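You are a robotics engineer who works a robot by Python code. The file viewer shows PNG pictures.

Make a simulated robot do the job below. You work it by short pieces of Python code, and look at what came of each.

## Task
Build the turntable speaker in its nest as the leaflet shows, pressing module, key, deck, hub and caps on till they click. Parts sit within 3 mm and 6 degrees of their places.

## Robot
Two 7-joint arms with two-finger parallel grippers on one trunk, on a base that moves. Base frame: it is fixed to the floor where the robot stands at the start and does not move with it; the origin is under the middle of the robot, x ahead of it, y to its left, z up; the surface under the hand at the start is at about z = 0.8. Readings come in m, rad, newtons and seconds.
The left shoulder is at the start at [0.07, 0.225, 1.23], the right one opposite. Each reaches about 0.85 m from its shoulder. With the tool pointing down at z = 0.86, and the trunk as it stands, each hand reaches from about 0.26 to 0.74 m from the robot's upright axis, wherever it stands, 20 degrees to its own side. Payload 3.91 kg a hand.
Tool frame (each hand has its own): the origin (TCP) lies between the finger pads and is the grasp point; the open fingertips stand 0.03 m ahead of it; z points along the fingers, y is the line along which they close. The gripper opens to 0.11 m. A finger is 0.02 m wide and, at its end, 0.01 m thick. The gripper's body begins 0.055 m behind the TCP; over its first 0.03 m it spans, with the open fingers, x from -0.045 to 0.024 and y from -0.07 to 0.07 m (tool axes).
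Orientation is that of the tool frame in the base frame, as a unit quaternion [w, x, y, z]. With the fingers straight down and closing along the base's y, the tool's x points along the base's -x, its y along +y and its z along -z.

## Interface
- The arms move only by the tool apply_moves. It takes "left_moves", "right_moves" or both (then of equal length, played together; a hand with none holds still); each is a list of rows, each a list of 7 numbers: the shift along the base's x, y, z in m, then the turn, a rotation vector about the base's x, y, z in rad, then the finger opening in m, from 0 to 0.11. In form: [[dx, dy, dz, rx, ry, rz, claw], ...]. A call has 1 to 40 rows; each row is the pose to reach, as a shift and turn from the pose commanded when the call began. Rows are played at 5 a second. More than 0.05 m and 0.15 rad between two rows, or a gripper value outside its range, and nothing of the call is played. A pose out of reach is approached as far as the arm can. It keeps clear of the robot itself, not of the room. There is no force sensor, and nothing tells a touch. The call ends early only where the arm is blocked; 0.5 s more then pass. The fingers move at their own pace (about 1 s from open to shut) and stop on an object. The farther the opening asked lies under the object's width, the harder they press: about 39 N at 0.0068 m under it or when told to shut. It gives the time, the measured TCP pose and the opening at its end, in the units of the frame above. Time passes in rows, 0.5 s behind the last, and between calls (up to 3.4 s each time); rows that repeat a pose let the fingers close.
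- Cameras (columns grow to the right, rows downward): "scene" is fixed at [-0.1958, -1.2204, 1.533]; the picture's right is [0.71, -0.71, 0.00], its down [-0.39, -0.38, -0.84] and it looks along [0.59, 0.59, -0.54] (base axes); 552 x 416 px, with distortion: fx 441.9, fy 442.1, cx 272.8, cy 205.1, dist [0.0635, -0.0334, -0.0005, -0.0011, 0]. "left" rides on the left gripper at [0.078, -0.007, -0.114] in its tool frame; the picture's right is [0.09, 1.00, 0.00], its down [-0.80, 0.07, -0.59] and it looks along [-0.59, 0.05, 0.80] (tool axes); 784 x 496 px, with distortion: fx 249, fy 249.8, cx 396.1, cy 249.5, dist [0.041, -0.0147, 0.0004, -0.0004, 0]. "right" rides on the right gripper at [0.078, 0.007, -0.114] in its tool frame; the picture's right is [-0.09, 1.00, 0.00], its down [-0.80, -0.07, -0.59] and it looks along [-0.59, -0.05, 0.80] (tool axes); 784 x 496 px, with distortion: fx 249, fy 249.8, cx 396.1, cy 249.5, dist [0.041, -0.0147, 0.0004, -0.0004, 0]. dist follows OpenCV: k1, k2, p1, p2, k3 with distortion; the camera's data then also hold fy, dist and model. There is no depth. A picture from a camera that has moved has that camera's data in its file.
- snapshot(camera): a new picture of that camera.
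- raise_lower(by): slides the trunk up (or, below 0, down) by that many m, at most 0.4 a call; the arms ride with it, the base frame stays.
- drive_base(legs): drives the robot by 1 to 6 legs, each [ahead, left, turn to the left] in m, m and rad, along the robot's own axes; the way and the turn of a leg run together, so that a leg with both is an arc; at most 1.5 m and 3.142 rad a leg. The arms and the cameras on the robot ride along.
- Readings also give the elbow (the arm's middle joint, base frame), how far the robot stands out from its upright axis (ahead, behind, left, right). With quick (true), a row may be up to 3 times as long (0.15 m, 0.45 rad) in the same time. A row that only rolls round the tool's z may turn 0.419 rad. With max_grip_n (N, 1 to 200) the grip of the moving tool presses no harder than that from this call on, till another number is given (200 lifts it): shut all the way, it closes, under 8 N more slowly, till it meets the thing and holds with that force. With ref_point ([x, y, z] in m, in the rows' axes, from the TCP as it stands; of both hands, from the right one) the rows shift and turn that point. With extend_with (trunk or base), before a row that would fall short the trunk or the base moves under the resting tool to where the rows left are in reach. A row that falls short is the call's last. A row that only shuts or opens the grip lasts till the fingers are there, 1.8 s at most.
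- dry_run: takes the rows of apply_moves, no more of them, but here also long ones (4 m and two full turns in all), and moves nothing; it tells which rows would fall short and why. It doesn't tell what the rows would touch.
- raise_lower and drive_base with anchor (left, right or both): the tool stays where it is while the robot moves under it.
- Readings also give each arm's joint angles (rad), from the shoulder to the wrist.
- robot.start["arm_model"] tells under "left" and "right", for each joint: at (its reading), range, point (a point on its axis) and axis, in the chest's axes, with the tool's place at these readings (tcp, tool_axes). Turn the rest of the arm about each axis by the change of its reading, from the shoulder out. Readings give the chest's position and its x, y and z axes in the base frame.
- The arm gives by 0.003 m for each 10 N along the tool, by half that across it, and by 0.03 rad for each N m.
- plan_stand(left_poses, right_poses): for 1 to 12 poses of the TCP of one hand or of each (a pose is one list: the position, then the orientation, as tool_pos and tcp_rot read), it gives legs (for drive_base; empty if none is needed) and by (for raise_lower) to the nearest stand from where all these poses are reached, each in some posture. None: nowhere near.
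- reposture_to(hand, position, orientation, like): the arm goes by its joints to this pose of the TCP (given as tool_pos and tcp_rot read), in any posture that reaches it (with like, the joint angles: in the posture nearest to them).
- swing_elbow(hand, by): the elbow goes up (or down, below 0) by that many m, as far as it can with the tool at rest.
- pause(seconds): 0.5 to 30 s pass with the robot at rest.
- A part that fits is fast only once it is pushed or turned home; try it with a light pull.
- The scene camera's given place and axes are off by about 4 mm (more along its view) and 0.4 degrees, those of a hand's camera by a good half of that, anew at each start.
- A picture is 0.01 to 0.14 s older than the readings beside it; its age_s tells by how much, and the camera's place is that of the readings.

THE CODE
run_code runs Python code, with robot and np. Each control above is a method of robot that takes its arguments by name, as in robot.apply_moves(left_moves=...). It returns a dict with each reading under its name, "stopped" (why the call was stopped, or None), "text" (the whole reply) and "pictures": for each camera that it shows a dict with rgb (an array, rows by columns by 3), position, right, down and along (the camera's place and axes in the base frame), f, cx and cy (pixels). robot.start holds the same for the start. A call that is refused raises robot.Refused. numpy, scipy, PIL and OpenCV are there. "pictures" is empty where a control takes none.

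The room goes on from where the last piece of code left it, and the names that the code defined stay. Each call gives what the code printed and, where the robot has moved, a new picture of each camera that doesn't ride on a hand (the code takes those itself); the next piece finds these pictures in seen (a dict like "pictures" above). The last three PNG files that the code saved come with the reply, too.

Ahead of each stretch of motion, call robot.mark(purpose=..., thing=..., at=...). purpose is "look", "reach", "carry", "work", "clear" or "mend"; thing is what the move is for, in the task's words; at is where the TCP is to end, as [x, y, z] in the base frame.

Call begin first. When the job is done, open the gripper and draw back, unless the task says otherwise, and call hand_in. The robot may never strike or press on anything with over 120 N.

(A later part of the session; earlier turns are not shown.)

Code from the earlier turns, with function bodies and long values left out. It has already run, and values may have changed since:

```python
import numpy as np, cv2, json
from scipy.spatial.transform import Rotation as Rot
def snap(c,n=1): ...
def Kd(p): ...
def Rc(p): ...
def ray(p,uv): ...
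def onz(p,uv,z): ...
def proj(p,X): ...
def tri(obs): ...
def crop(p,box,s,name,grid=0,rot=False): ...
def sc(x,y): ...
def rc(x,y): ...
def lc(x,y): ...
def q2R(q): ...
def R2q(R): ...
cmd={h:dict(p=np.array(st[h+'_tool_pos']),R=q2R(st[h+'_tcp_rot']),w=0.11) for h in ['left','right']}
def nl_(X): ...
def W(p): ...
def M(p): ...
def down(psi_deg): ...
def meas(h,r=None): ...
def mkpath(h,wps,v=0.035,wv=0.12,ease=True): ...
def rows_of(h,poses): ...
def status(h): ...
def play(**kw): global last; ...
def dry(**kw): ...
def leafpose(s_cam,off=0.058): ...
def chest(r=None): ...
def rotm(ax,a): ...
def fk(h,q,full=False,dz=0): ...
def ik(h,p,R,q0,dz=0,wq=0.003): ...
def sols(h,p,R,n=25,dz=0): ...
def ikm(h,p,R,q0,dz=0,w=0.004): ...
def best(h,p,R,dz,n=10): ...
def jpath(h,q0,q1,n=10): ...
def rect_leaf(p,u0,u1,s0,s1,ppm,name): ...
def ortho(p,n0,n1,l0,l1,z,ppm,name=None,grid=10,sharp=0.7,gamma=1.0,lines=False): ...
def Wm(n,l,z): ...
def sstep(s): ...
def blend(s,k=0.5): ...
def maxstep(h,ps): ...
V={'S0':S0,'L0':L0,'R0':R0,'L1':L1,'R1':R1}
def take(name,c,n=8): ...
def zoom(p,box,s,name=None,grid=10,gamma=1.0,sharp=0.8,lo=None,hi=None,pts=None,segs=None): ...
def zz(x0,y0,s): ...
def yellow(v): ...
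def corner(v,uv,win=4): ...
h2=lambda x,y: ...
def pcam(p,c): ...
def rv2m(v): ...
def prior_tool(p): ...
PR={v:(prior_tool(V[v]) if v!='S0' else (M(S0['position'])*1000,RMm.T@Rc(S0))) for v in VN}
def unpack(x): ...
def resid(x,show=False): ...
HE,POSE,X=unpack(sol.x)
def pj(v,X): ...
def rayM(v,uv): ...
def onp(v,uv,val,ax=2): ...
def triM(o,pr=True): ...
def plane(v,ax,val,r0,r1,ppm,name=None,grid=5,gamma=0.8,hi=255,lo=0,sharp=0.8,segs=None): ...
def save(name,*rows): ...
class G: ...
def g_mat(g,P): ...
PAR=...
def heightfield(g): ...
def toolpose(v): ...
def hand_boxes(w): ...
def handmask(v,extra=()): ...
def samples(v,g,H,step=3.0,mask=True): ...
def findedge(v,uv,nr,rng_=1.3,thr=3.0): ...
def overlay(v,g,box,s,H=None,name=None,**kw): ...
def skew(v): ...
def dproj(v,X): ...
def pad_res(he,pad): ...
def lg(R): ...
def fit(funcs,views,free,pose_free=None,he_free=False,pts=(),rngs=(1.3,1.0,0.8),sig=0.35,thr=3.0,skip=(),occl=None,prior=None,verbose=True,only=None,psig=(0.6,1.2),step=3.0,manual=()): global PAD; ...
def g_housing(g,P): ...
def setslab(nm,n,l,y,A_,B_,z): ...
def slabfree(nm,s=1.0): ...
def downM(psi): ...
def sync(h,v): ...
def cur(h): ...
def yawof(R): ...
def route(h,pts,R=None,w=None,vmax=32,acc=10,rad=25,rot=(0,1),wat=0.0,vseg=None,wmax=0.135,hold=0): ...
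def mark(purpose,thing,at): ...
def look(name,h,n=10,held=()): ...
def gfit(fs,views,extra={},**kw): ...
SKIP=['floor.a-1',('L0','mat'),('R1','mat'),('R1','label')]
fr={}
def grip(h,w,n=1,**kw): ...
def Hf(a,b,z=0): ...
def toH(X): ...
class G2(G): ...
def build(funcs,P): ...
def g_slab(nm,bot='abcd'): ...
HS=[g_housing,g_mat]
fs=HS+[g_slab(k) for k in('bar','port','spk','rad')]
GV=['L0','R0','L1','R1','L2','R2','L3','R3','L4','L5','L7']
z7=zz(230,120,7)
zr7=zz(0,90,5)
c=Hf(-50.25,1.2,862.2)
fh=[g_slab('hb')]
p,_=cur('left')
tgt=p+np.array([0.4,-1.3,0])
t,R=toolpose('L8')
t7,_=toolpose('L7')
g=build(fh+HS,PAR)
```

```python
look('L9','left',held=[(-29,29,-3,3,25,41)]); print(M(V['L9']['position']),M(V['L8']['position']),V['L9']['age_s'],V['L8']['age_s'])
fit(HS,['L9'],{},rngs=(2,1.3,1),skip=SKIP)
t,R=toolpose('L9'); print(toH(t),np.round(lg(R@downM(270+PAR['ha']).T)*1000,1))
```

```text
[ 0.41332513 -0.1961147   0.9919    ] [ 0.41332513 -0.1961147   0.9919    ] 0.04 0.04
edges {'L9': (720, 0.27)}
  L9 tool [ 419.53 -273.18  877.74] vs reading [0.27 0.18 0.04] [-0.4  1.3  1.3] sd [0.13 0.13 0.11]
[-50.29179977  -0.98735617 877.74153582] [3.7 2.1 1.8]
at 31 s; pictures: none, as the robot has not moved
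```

```python
def nudge(h,d,n=3,rot=None,w=None,**kw):
    p,R=cmd[h]['p']+W(np.array(d,float)/1000),cmd[h]['R']
    if rot is not None: R=Rot.from_rotvec(W(np.array(rot,float)/1000))*R
    return play(**{h:[(p,R,cmd[h]['w'] if w is None else w/1000)]*n},**kw)
nudge('left',(-0.3,0.1,-1.5),n=3)
look('L9','left',held=[(-29,29,-3,3,25,41)]); look('R9','right')
fit(HS,['L9'],{},rngs=(2,1.3,1),skip=SKIP); V['R9']['others']=[(*toolpose('L9'),3.2)]
fit(HS,['R9'],{},rngs=(2,1.3,1),skip=SKIP+['rim_o.a-1','rim_i.a-1'])
t,R=toolpose('L9'); t7,_=toolpose('L8'); print(toH(t),np.round(lg(R@downM(270+PAR['ha']).T)*1000,1))
PAR['hb_n']+=t[0]-t7[0];PAR['hb_l']+=t[1]-t7[1];PAR['hb_z']+=t[2]-t7[2]; V['L9']['held']=()
fit(fh,['L9','R9'],dict(hb_n=1,hb_l=1,hb_y=1,hb_z=0.5,hb_ta=1,hb_tb=2),pose_free=[],step=1.5,thr=2,occl=HS+fh)
print(toH([PAR['hb_n'],PAR['hb_l'],PAR['hb_z']]))
g=build(fh+HS,PAR); save('a.png',[overlay('L9',g,(375,140,420,205),14,gamma=0.8),zoom(V['L9'],(375,140,420,205),14,gamma=0.8)])
```

```text
left t=32.0 M pos [ 0.4193 -0.2734  0.8779] err mm [-0.2 -0.5  3.2] rot err mrad [ 7.2 -0.5 -1.1] w 0.0032 q [1.845, 0.185, -1.963, 1.759, -1.19, 0.201, 1.55] stopped: None
edges {'L9': (720, 0.27)}
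  L9 tool [ 419.51 -273.2   877.61] vs reading [0.26 0.26 0.01] [-0.9  1.6  1.2] sd [0.13 0.13 0.1 ]
edges {'R9': (548, 0.27)}
  R9 tool [ 401.62 -465.3   890.2 ] vs reading [0.26 0.48 0.02] [-0.8  1.6 -1. ] sd [0.21 0.13 0.11]
[-50.30556717  -1.00885937 877.60533188] [4.  1.7 1.7]
edges {'L9': (43, 0.33), 'R9': (42, 0.19)}
hb_n=419.65(0.06)  hb_l=-272.29(0.12)  hb_y=89.68(0.11)  hb_z=850.21(0.16)  hb_ta=1.45(0.55)  hb_tb=2.82(0.53)
[-5.01744819e+01 -1.02723858e-01  8.50206255e+02]
at 32 s; pictures: scene, a.png
```

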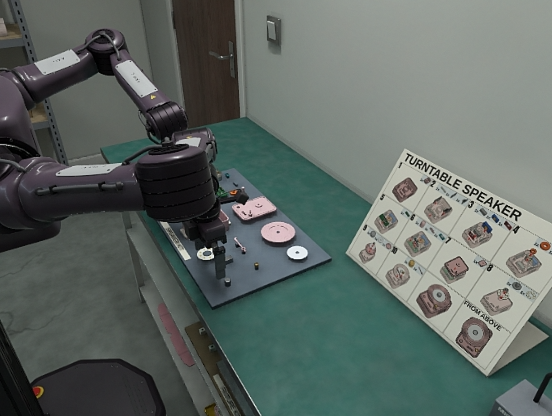

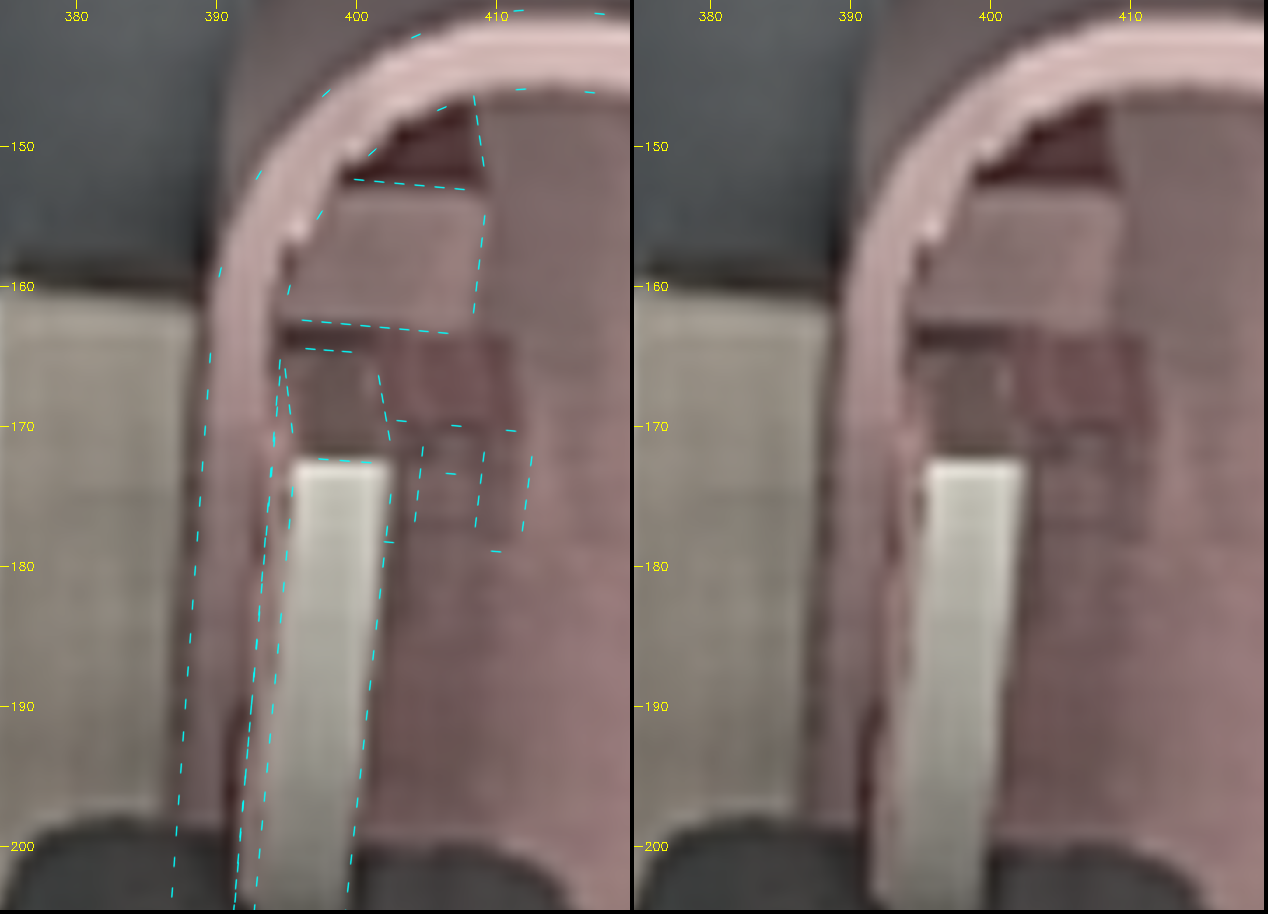

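```python
def finger_segs(v,t,R,w,ztip=29.9):
    out=[]
    for sg in (1,-1):
        y0,y1=sg*w/2,sg*(w/2+10)
        for pl in ([(-9.75,y0,ztip),(9.75,y0,ztip),(9.75,y1,ztip),(-9.75,y1,ztip),(-9.75,y0,ztip)],[(-9.75,y0,ztip),(-9.75,y0,-10)],[(9.75,y0,ztip),(9.75,y0,-10)],[(-9.75,y1,ztip),(-9.75,y1,8)],[(9.75,y1,ztip),(9.75,y1,8)]):
            out.append(pj(v,np.array(pl)@R.T+t))
    return out
t,R=toolpose('L9'); t7,R7_=toolpose('L7')
save('a.png',[zoom(V['R9'],(40,170,150,250),8,gamma=0.6,segs=finger_segs('R9',t,R,3.2)),zoom(V['R9'],(40,170,150,250),8,gamma=0.6)],[zoom(V['R7'],(20,180,130,260),8,gamma=0.6,segs=finger_segs('R7',t7,R7_,3.2)),zoom(V['R7'],(20,180,130,260),8,gamma=0.6)])
zoom(V['L9'],(350,180,440,260),10,'b.png',gamma=0.6,segs=finger_segs('L9',t,R,3.2))
```

```text
at 32 s; pictures: a.png, b.png
```

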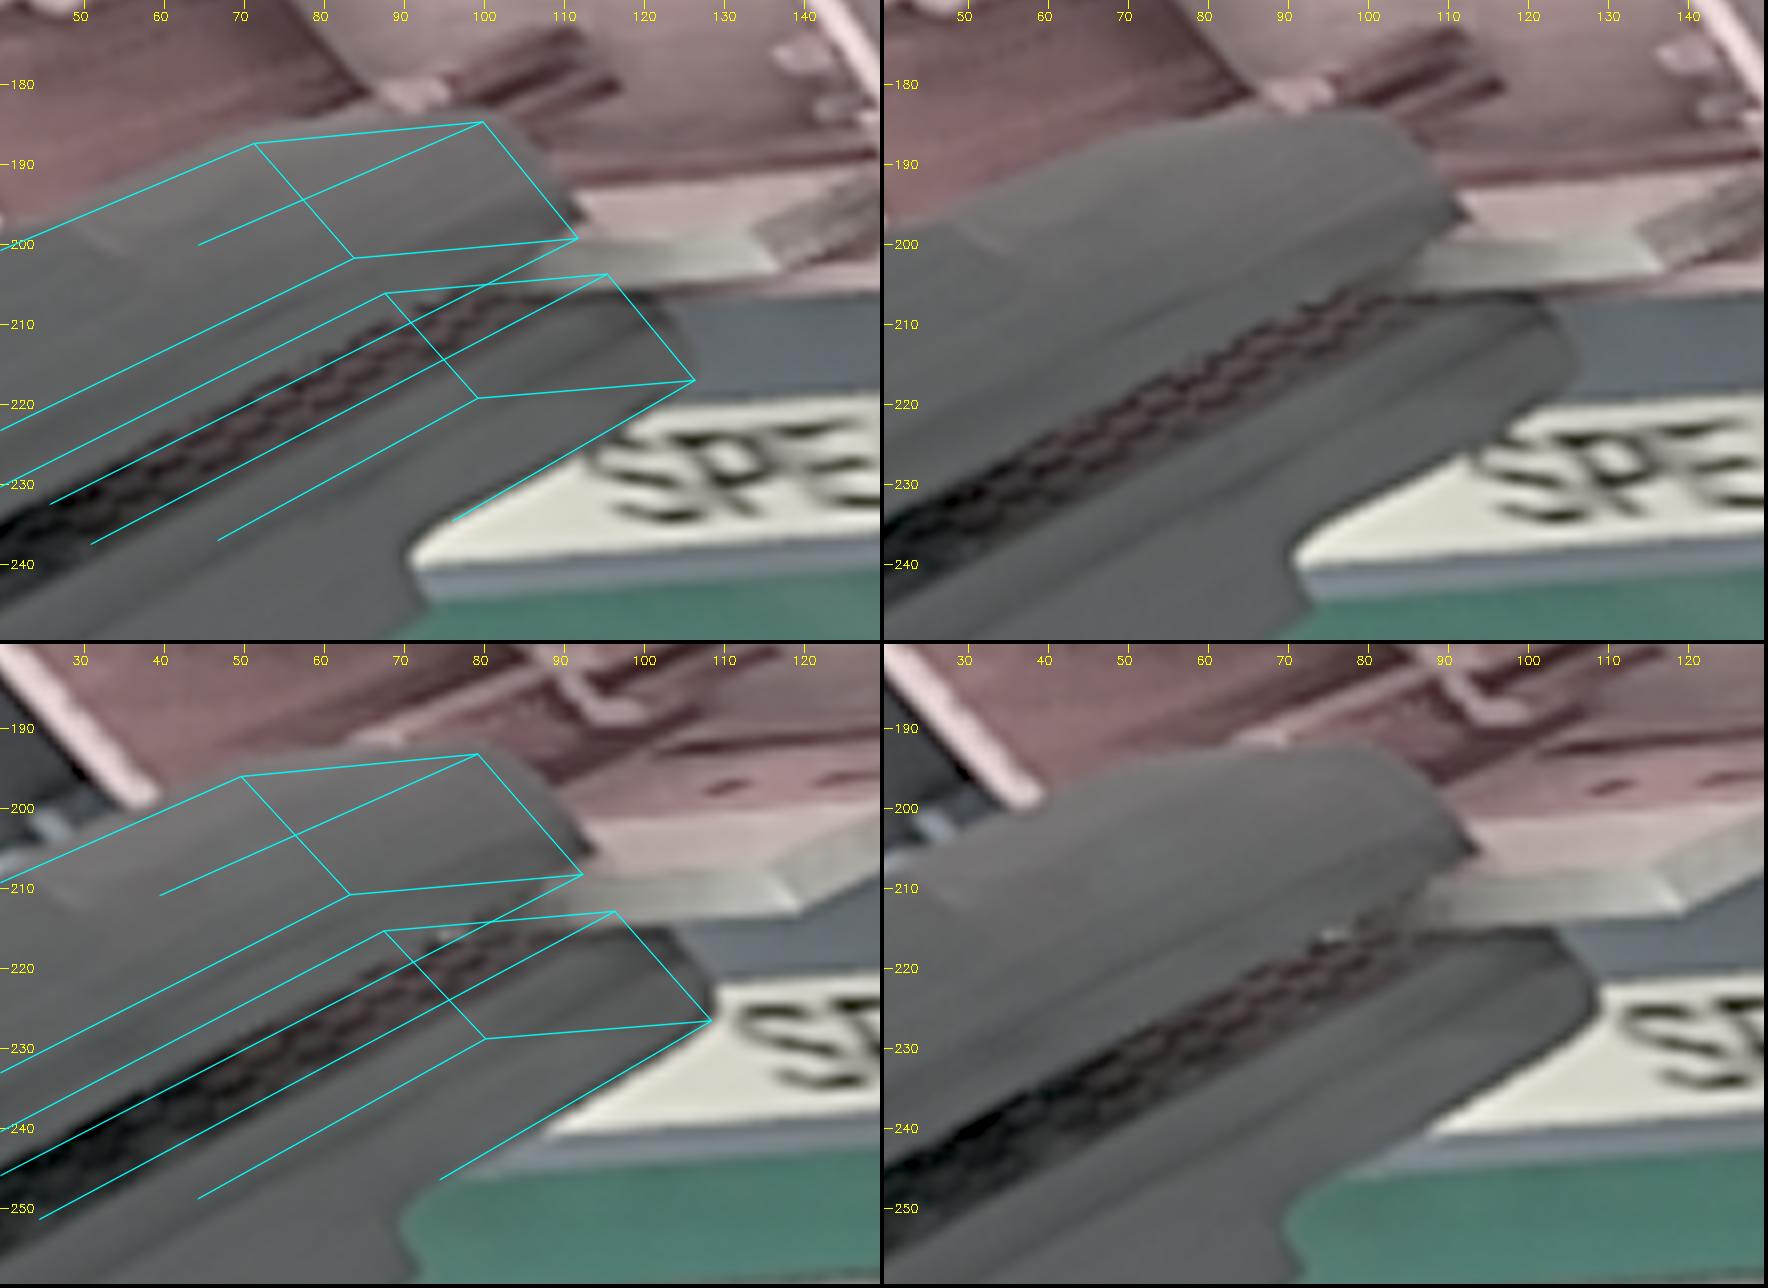

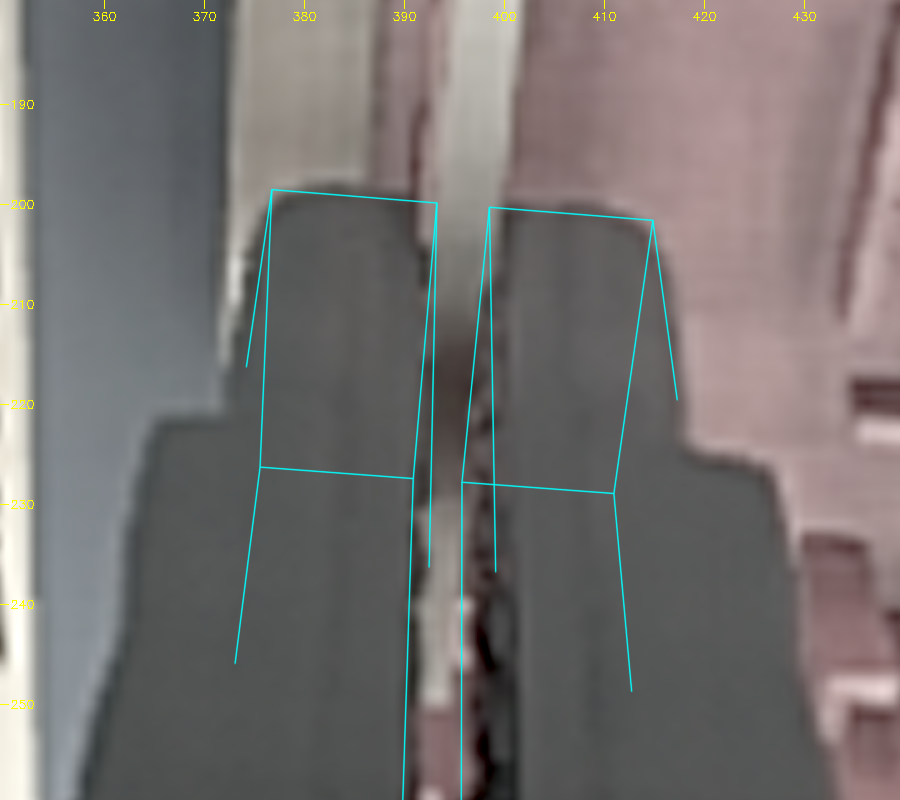

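```python
TIP=32.2
nudge('left',(0,-0.2,3.3),n=3)
look('L10','left',held=[(-29,29,-3,3,25,41)])
fit(HS,['L10'],{},rngs=(2,1.3,1),skip=SKIP)
t,R=toolpose('L10'); t7,_=toolpose('L9'); print(toH(t),np.round(lg(R@downM(270+PAR['ha']).T)*1000,1))
PAR['hb_n']+=t[0]-t7[0];PAR['hb_l']+=t[1]-t7[1];PAR['hb_z']+=t[2]-t7[2]
print(toH([PAR['hb_n'],PAR['hb_l'],PAR['hb_z']]))
g=build(fh+HS,PAR); save('a.png',[overlay('L10',g,(375,140,420,205),14,gamma=0.8),zoom(V['L10'],(375,140,420,205),14,gamma=0.8)])
```

```text
left t=32.7 M pos [ 0.419  -0.2753  0.8778] err mm [-0.5 -2.3 -0.2] rot err mrad [ 5.6  0.7 -1.1] w 0.0032 q [1.847, 0.187, -1.962, 1.763, -1.192, 0.201, 1.552] stopped: None
edges {'L10': (721, 0.27)}
  L10 tool [ 419.65 -273.52  877.94] vs reading [ 0.3   1.02 -0.1 ] [-0.2  1.7  0.8] sd [0.13 0.13 0.1 ]
[-50.17371808  -1.32652361 877.94067527] [4.  1.3 0.6]
[-5.00426328e+01 -4.20388098e-01  8.50541598e+02]
at 33 s; pictures: scene, a.png
```

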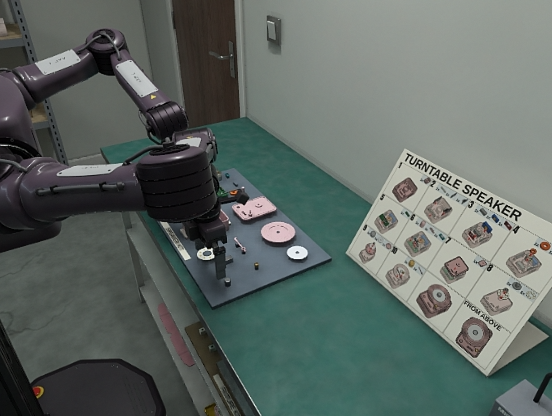

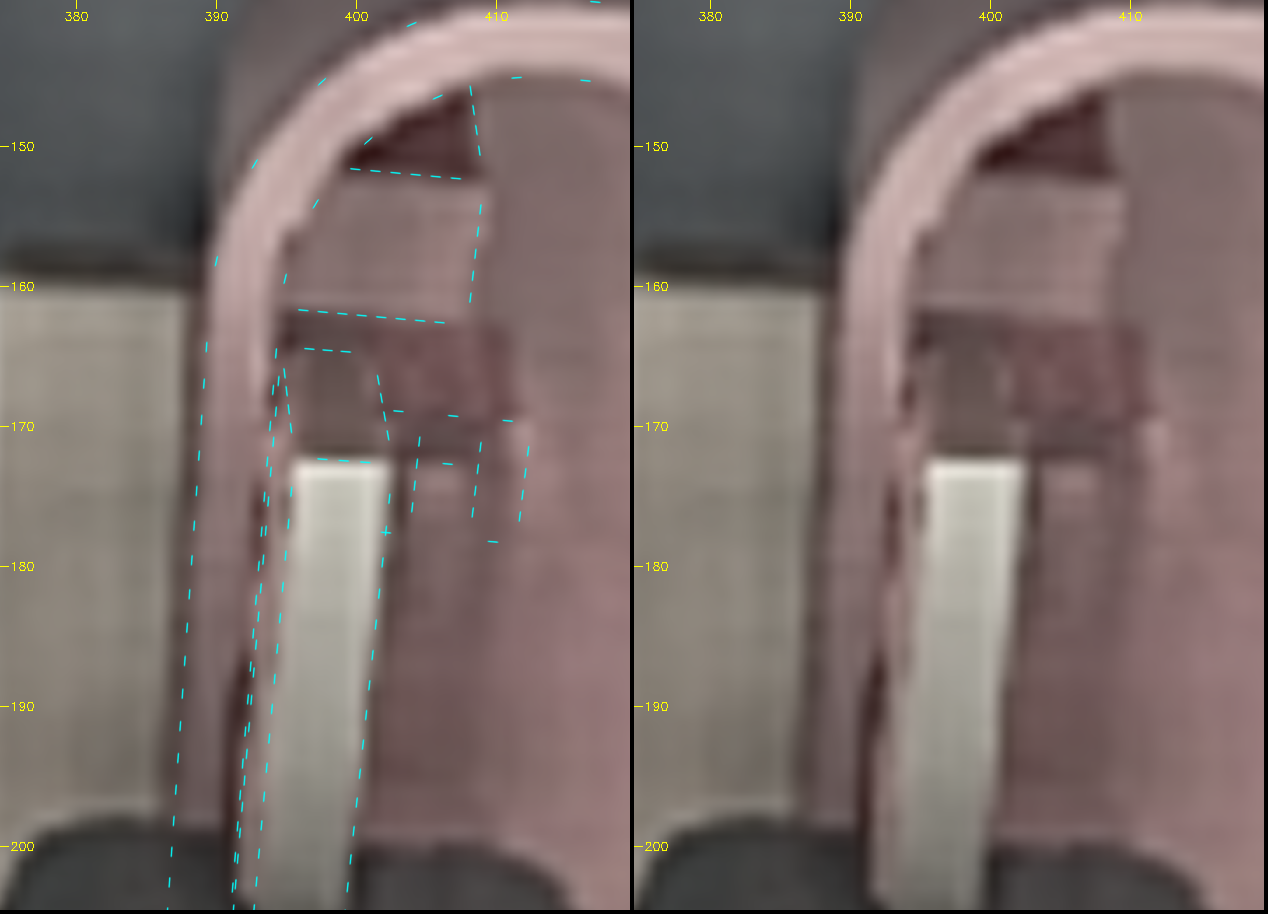

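```python
nudge('left',(-0.4,0.35,0.1),n=3)
look('L11','left',held=[(-29,29,-3,3,25,41)]); fit(HS,['L11'],{},rngs=(2,1.3,1),skip=SKIP)
t,R=toolpose('L11'); t7,_=toolpose('L10'); b_=toH(np.array([PAR['hb_n'],PAR['hb_l'],PAR['hb_z']])+t-t7); print(b_)
if abs(b_[1])<0.4 and -50.8<b_[0]<-50.05:
    mark('clear','light bar',cur('left')[0]); grip('left',8)
    look('L12','left'); look('R12','right'); fit(HS,['L12'],{},rngs=(2,1.3,1),skip=SKIP)
    save('a.png',[zoom(V['L12'],(365,135,445,265),8,gamma=0.7),zoom(V['R12'],(60,150,180,230),8,gamma=0.7)])
```

```text
left t=33.4 M pos [ 0.4194 -0.2731  0.8781] err mm [ 0.4 -0.4 -0. ] rot err mrad [ 4.4 -0.9 -1.1] w 0.0032 q [1.847, 0.19, -1.962, 1.766, -1.19, 0.197, 1.55] stopped: None
edges {'L11': (722, 0.26)}
  L11 tool [ 419.51 -273.07  877.87] vs reading [ 0.05  0.47 -0.38] [0.  1.6 0.6] sd [0.13 0.13 0.1 ]
[-5.01763666e+01  2.92637340e-02  8.50475897e+02]
left t=34.3 M pos [ 0.4194 -0.2733  0.8781] err mm [ 0.3 -0.5 -0. ] rot err mrad [ 5.6  0.7 -1.1] w 0.0084 q [1.847, 0.188, -1.96, 1.765, -1.192, 0.199, 1.552] stopped: None
edges {'L12': (518, 0.66)}
  L12 tool [ 419.43 -273.33  877.83] vs reading [ 0.02  0.3  -0.43] [-0.5  1.3 -1.2] sd [0.14 0.16 0.12]
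at 34 s; pictures: scene, a.png
```

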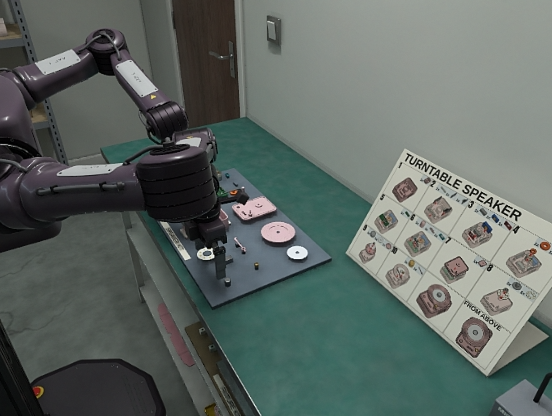

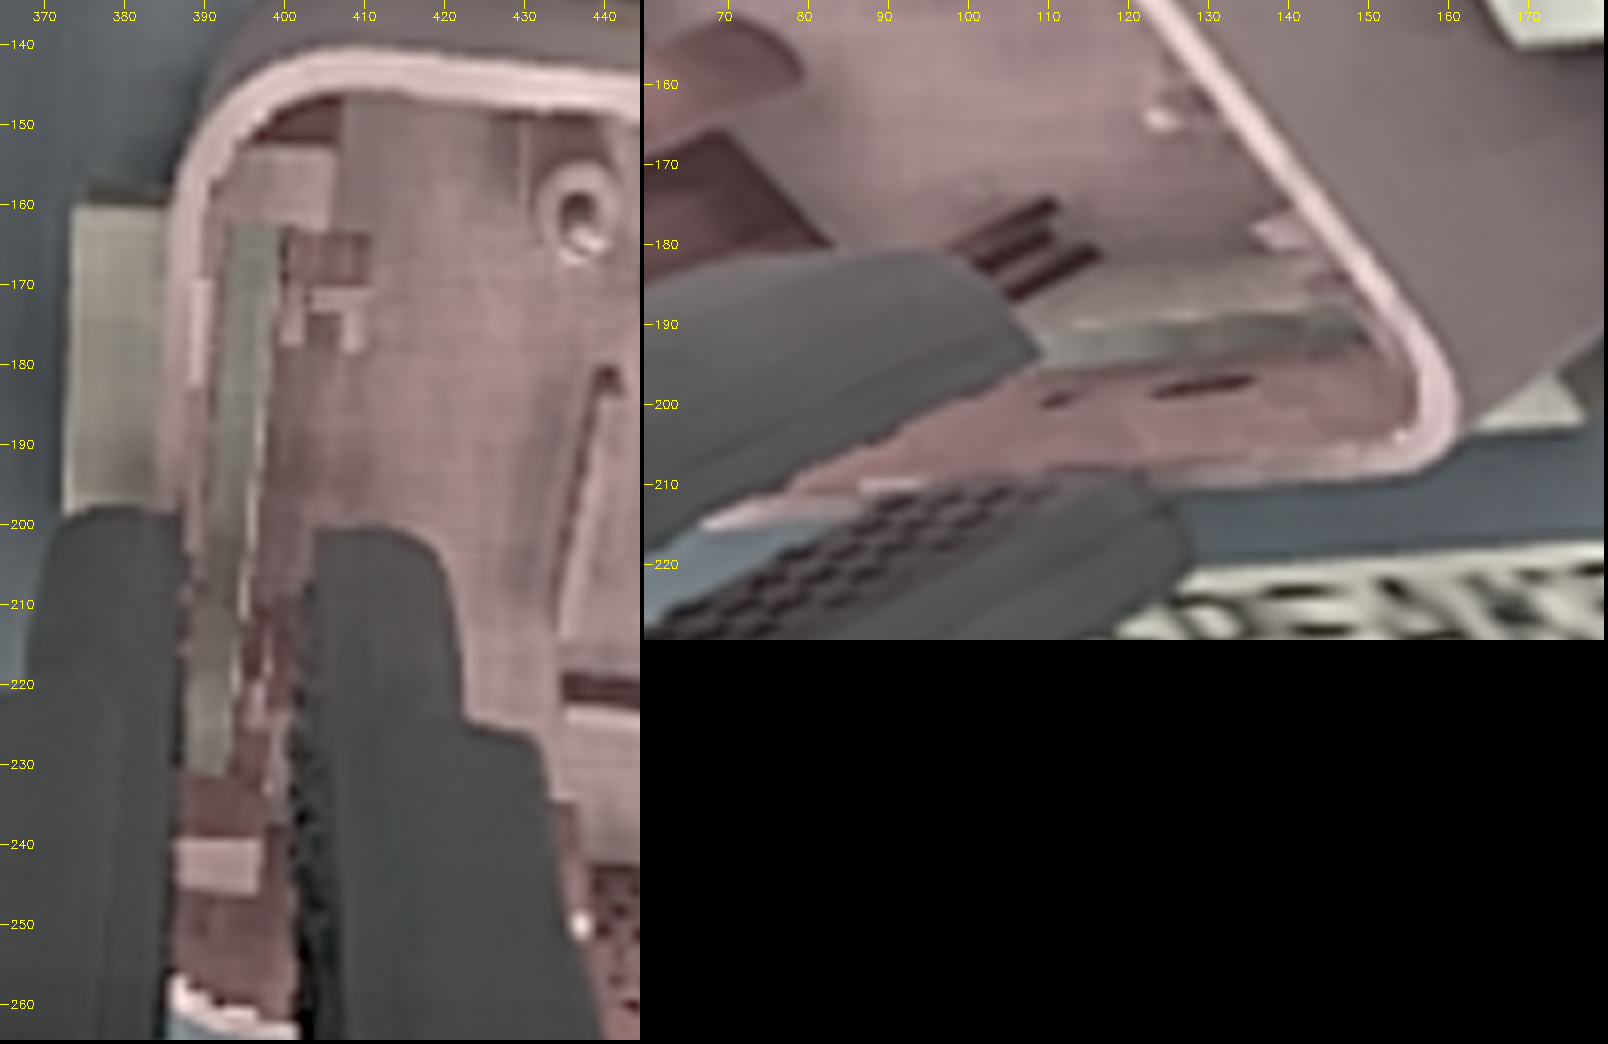

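```python
g=build(HS,PAR); POSE['L12']=POSE['L11']; PR['R12']=PR['R9']; POSE['R12']=POSE['R9']
overlay('L12',g,(360,120,600,280),6,name='a.png',gamma=0.8); overlay('R12',g,(0,0,200,230),5,name='b.png',gamma=0.8)
```

```text
at 34 s; pictures: a.png, b.png
```

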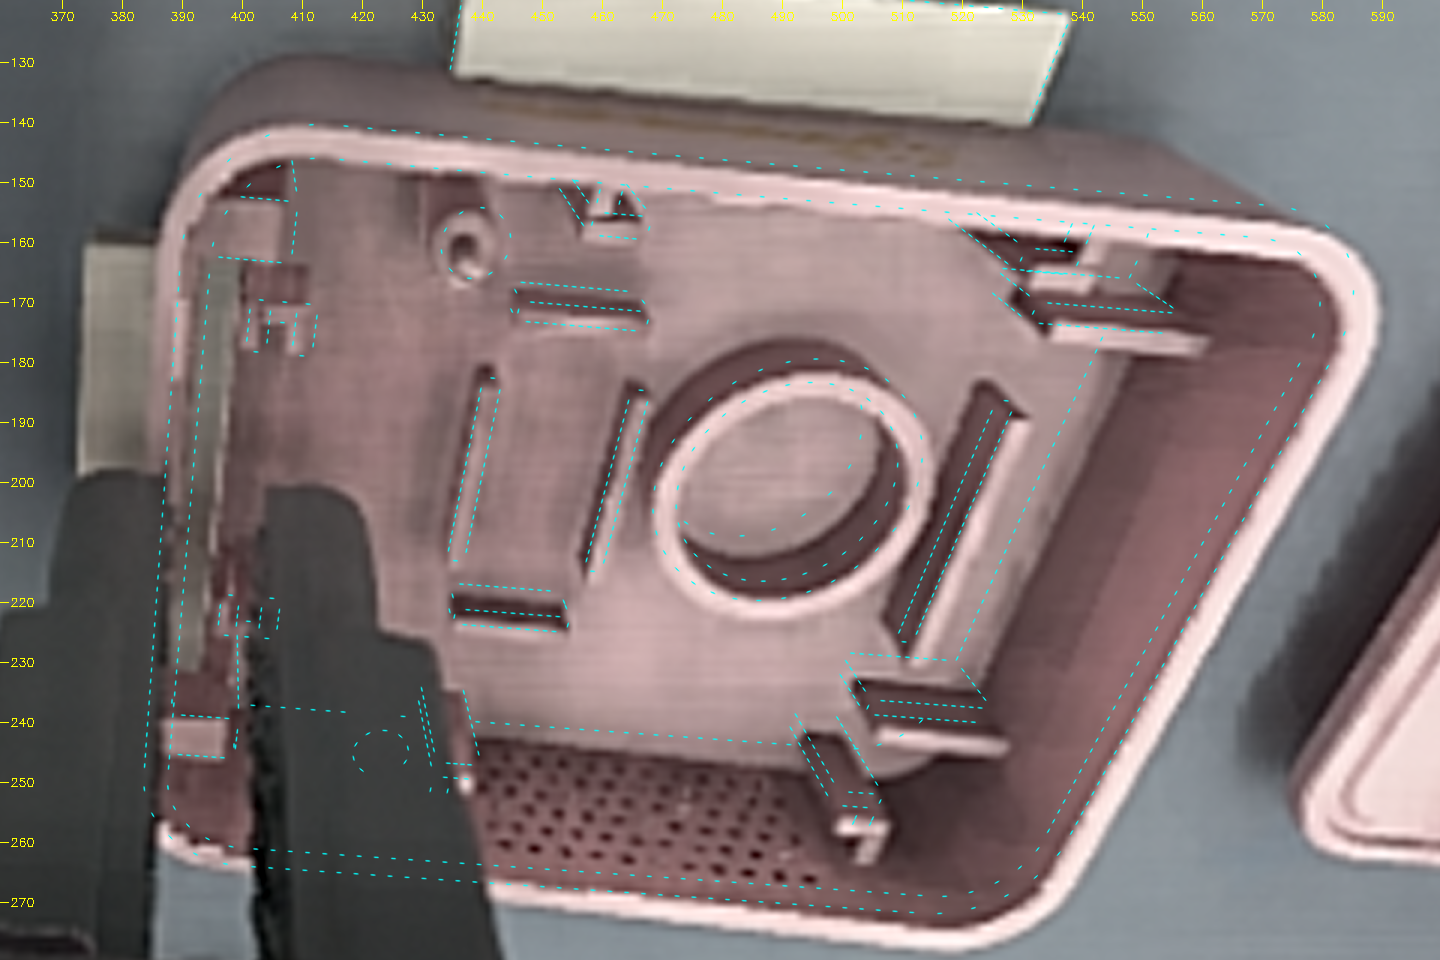

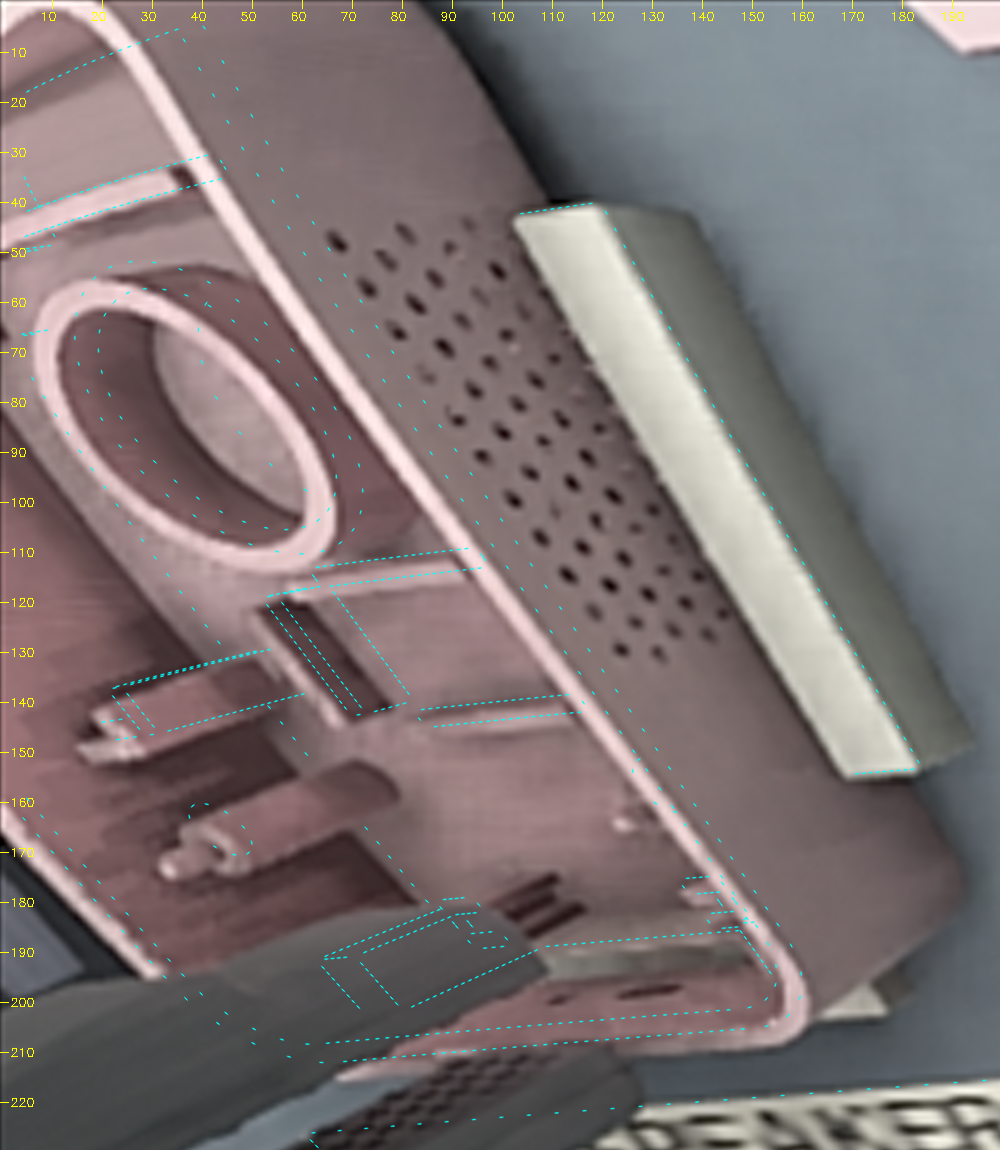

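```python
p,R=cur('left'); mark('mend','housing',p+[2.2,0,15])
ps=[(W((p+np.array(d))/1000),cmd['left']['R'],0.008) for d in ((0.7,0,0),(1.5,0,0),(2.1,0,0.1),(2.2,0,0.7),(2.2,0,3),(2.2,0,8),(2.2,0,13),(2.2,0,15))]
play(left=ps)
look('L13','left'); look('R13','right')
def g_nest(g,P):
    g.frame(P['nn'],P['nl'],P['nang'])
    for sg in (1,-1): g.box('nest',-P['nh'],P['nh'],sg*43.1,sg*P['nb0'],P['nz'],sides='ab'+('d' if sg>0 else 'c'))
PAR.update(nn=PAR['hn'],nl=PAR['hl'],nang=PAR['ha'])
_gh2=g_housing
def g_hous(g,P):
    n0=len(g.name); s0=len(g.sol); _gh2(g,P)
    for i in reversed([i for i in range(n0,len(g.name)) if g.name[i].startswith('nest')]): del g.seg[i],g.name[i],g.single[i]
    g.sol[s0:]=[s_ for s_ in g.sol[s0:] if s_[0]!='nest']
HS=[g_hous,g_nest,g_mat]
c=Hf(-50.6,0,826); setslab('bar',c[0],c[1],90+PAR['ha'],53.9,4.0,826); PAR['bar_H']=12.3
H0=(PAR['hn'],PAR['hl'],PAR['ha'])
fit(HS+[g_slab('bar','')],['L13','R13'],dict(hn=1,hl=1,ha=1,bar_n=1,bar_l=1,bar_z=2),rngs=(2,1.3,1),skip=SKIP+['bar_v'])
print(H0,toH([PAR['bar_n'],PAR['bar_l'],PAR['bar_z']]))
g=build(HS+[g_slab('bar','')],PAR); overlay('L13',g,(360,110,600,270),6,name='a.png',gamma=0.8); overlay('R13',g,(0,0,200,230),5,name='b.png',gamma=0.8)
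```

```text
left t=36.3 M pos [ 0.421  -0.2732  0.8921] err mm [-0.3 -0.5 -1. ] rot err mrad [ 5.6  0.7 -1.1] w 0.0083 q [1.871, 0.197, -1.937, 1.77, -1.216, 0.225, 1.55] stopped: None
edges {'L13': (744, 0.26), 'R13': (661, 0.24)}
hn=469.88(0.05)  hl=-272.51(0.07)  ha=-0.26(0.04)  bar_n=419.33(0.11)  bar_l=-272.19(1.00)  bar_z=825.50(0.41)
  L13 tool [ 420.63 -272.95  892.98] vs reading [-0.5   0.41  0.45] [-1.3  0.3  0.7] sd [0.15 0.16 0.12]
  R13 tool [ 401.78 -465.55  889.91] vs reading [ 0.09  0.38 -0.19] [-0.3 -0.  -0.2] sd [0.2  0.13 0.11]
(469.82384194198073, -272.40056927383495, -0.2395373123586119) [-5.05535190e+01  9.83963966e-02  8.25499313e+02]
at 36 s; pictures: scene, a.png, b.png
```

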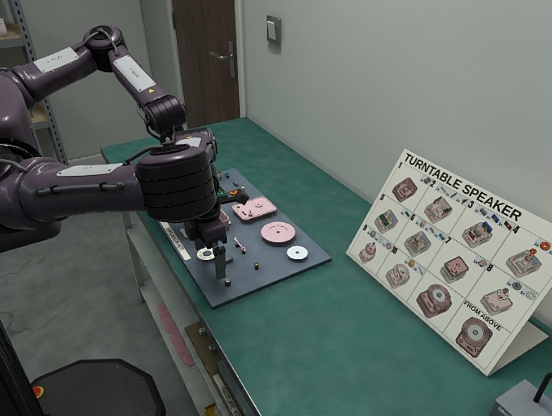

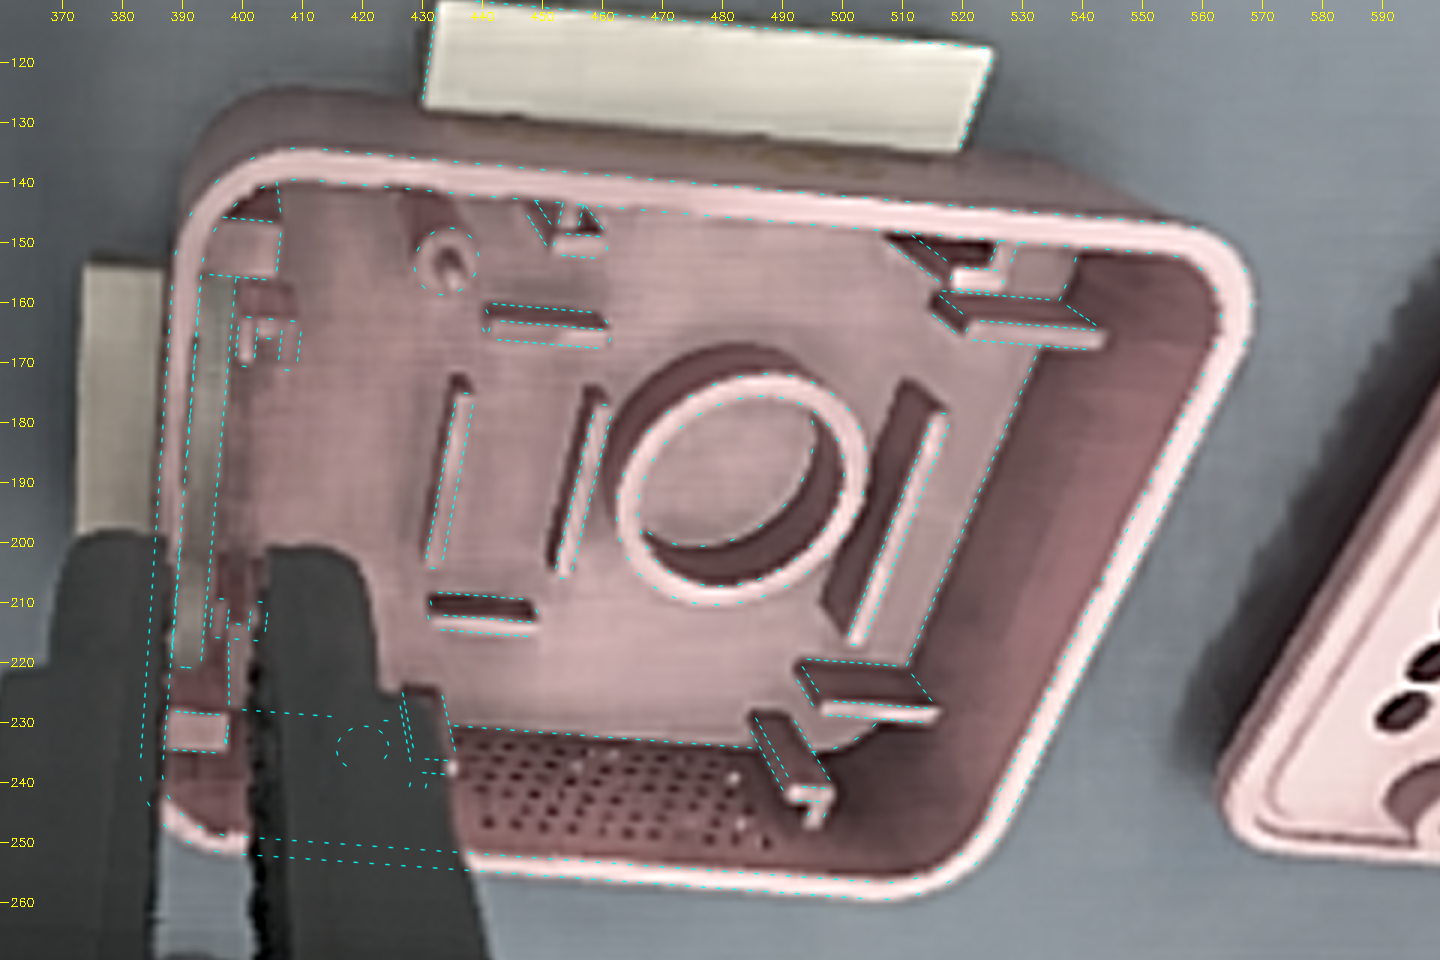

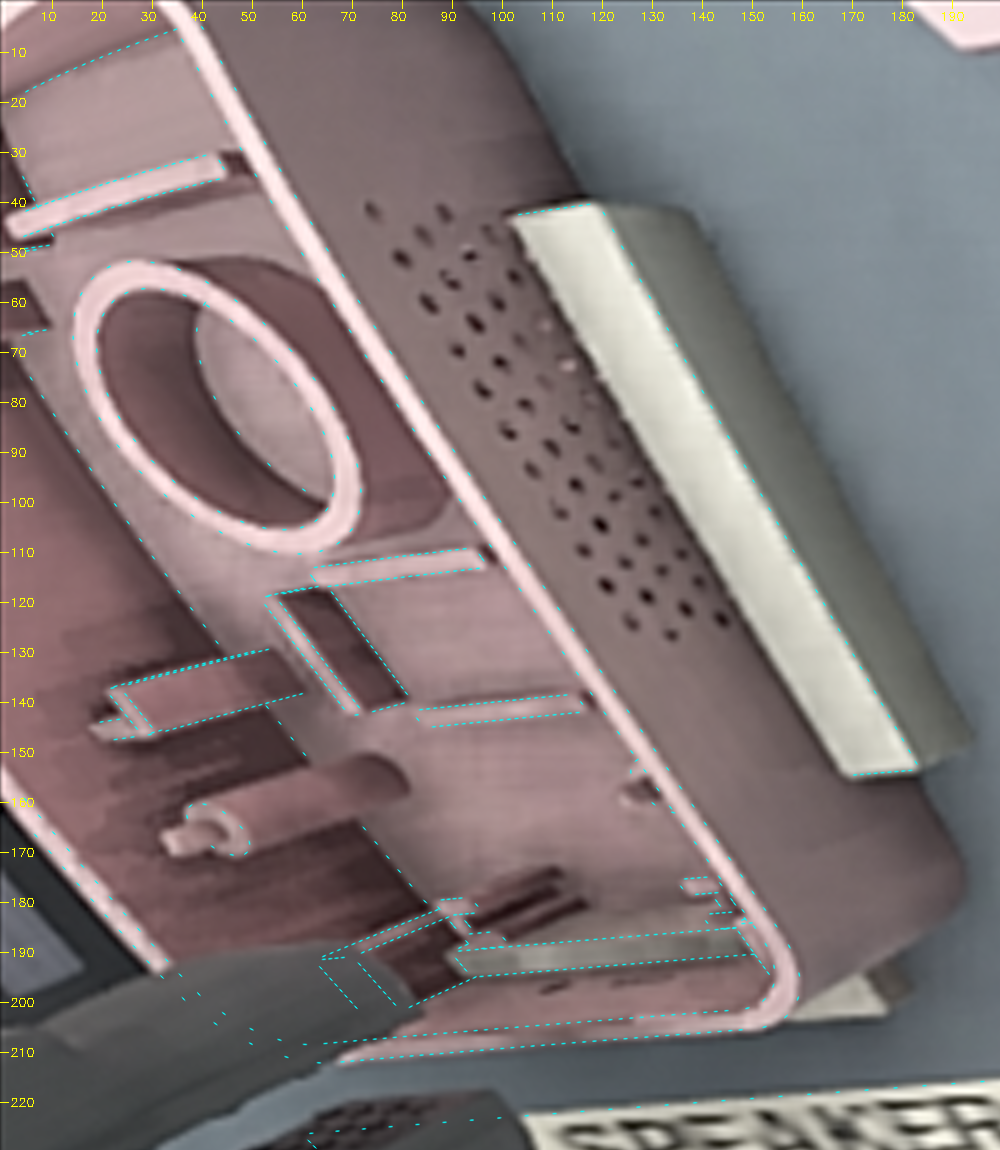

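```python
sync('left','L13')
tgt=np.array([PAR['rad_n'],PAR['rad_l'],876])
mark('reach','radiator',tgt-[0,0,12]); ps=route('left',[(tgt[0],tgt[1],892),tgt],180+PAR['rad_y'],w=18,rad=12,rot=(0,0.95),hold=1); print(len(ps),maxstep('left',ps))
play(left=ps)
look('L14','left')
fs=HS+[g_slab(k) for k in('port','spk','rad')]
fit(fs,['L14'],{},rngs=(2,1.3,1),skip=SKIP+['spk','port','rad'])
g=build(fs,PAR); overlay('L14',g,(180,150,450,275),6.5,name='a.png',gamma=0.6)
```

```text
15 (np.float64(0.010050268768654126), 0.12544418855700742)
left t=39.4 M pos [ 0.4345 -0.1733  0.8756] err mm [-0.7 -1.  -0.4] rot err mrad [ 1.   8.2 -0.7] w 0.0183 q [2.032, 0.4, -2.231, 1.908, -1.002, 0.258, -0.143] stopped: None
edges {'L14': (1002, 0.24)}
  L14 tool [ 436.51 -172.65  876.02] vs reading [ 0.79 -0.01  0.51] [1.1 1.6 0.6] sd [0.12 0.07 0.06]
at 39 s; pictures: scene, a.png
```

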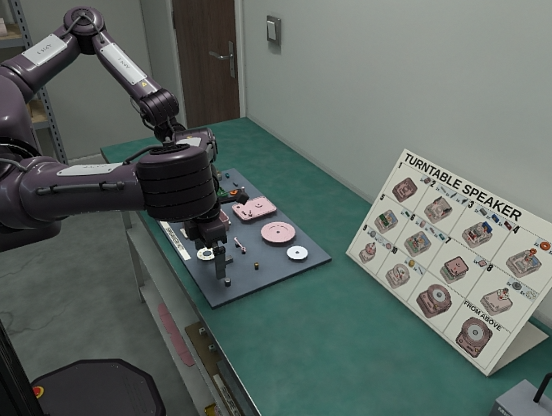

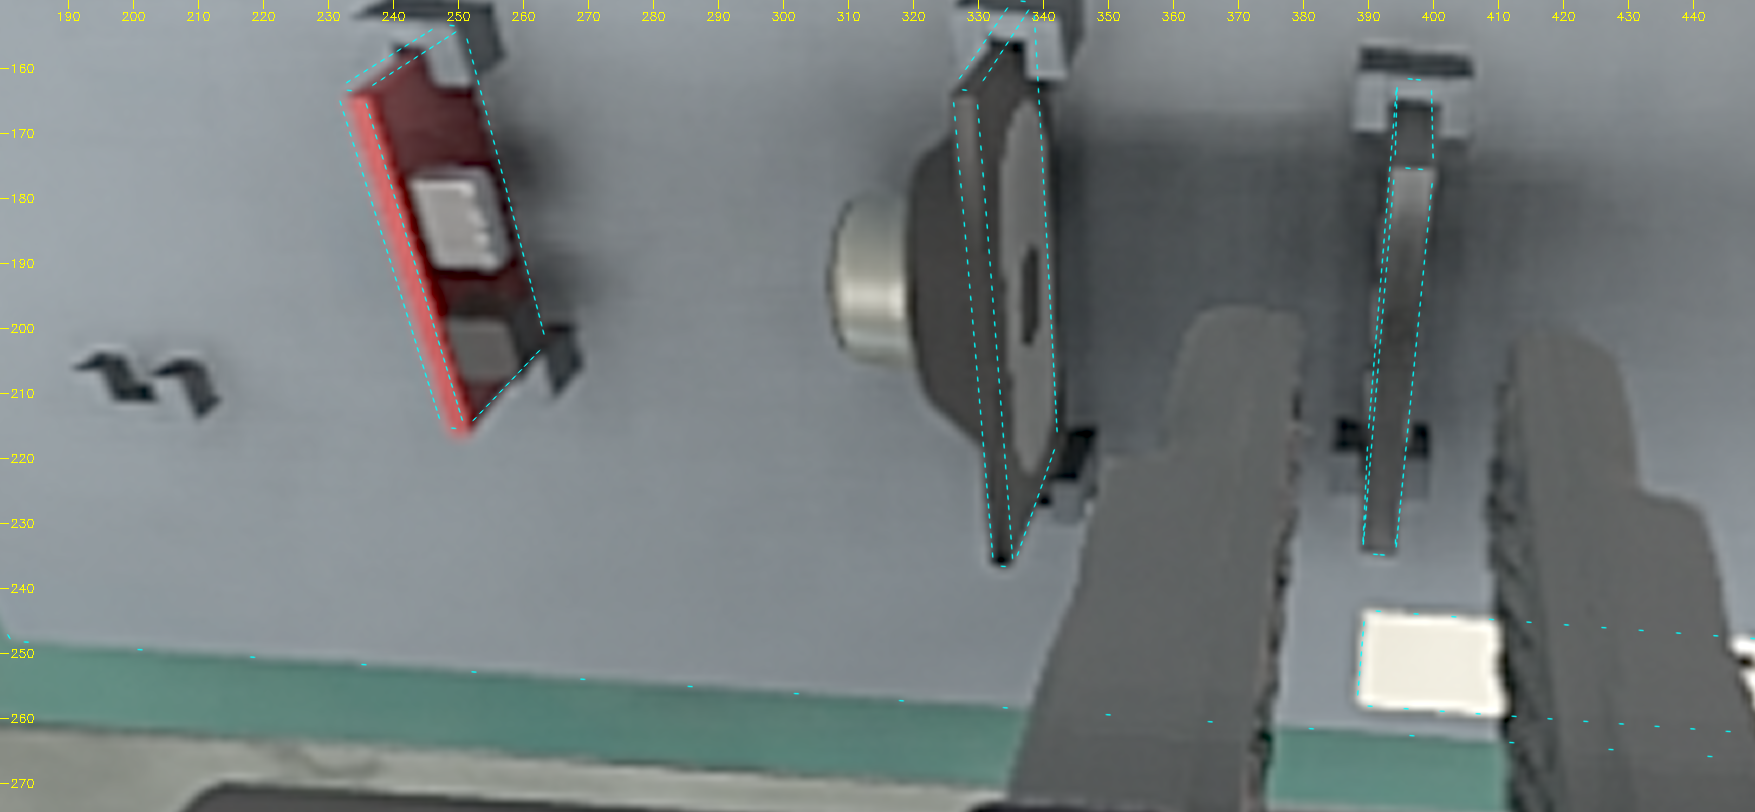

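```python
fr={}
for k in('port','spk','rad'): fr.update(slabfree(k))
PAR.update(port_l=-72.9,port_B=1.8)
fit([g_slab(k) for k in('port','spk','rad')],['L2','L3','L4','L5','L14'],fr,pose_free=[],skip=['spk_bot','port_bot'],step=2,rngs=(1.0,0.8))
sync('left','L14')
tgt=np.array([PAR['rad_n'],PAR['rad_l'],PAR['rad_z']-4+TIP]); print(tgt)
play(left=route('left',[tgt],180+PAR['rad_y'],w=12,vmax=8,acc=5,hold=1))
look('L15','left'); fit(fs,['L15'],{},rngs=(2,1.3,1),skip=SKIP+['spk_bot','port_bot'])
t,R=toolpose('L15'); print(t-tgt,np.round(lg(R@downM(180+PAR['rad_y']).T)*1000,1))
overlay('L15',build(fs,PAR),(310,150,450,275),7,name='a.png',gamma=0.6)
```

```text
edges {'L2': (227, 0.23), 'L3': (300, 0.29), 'L4': (245, 0.22), 'L5': (286, 0.26), 'L14': (206, 0.55)}
port_n=435.38(0.05)  port_l=-72.60(0.05)  port_y=-0.86(0.19)  port_A=36.24(0.11)  port_B=1.82(0.08)  port_z=830.18(0.07)  spk_n=435.48(0.05)  spk_l=-131.23(0.03)  spk_y=-0.16(0.11)  spk_A=51.60(0.09)  spk_B=2.17(0.07)  spk_z=837.30(0.05)  rad_n=435.20(0.04)  rad_l=-172.27(0.03)  rad_y=-0.27(0.13)  rad_A=43.64(0.09)  rad_B=3.68(0.07)  rad_z=835.31(0.06)
[ 435.20270752 -172.26566799  863.5062089 ]
left t=40.3 M pos [ 0.4348 -0.1724  0.8641] err mm [-0.4 -0.1  0.6] rot err mrad [-2.  -0.3  1.8] w 0.0124 q [2.007, 0.405, -2.241, 1.911, -0.981, 0.22, -0.143] stopped: None
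edges {'L15': (1211, 0.32)}
  L15 tool [ 435.24 -171.37  864.15] vs reading [ 0.37  0.23 -0.22] [-0.1  0.7 -1.4] sd [0.09 0.06 0.05]
[0.03373901 0.89961962 0.64648369] [-3.2  1.3  0.7]
at 40 s; pictures: scene, a.png
```

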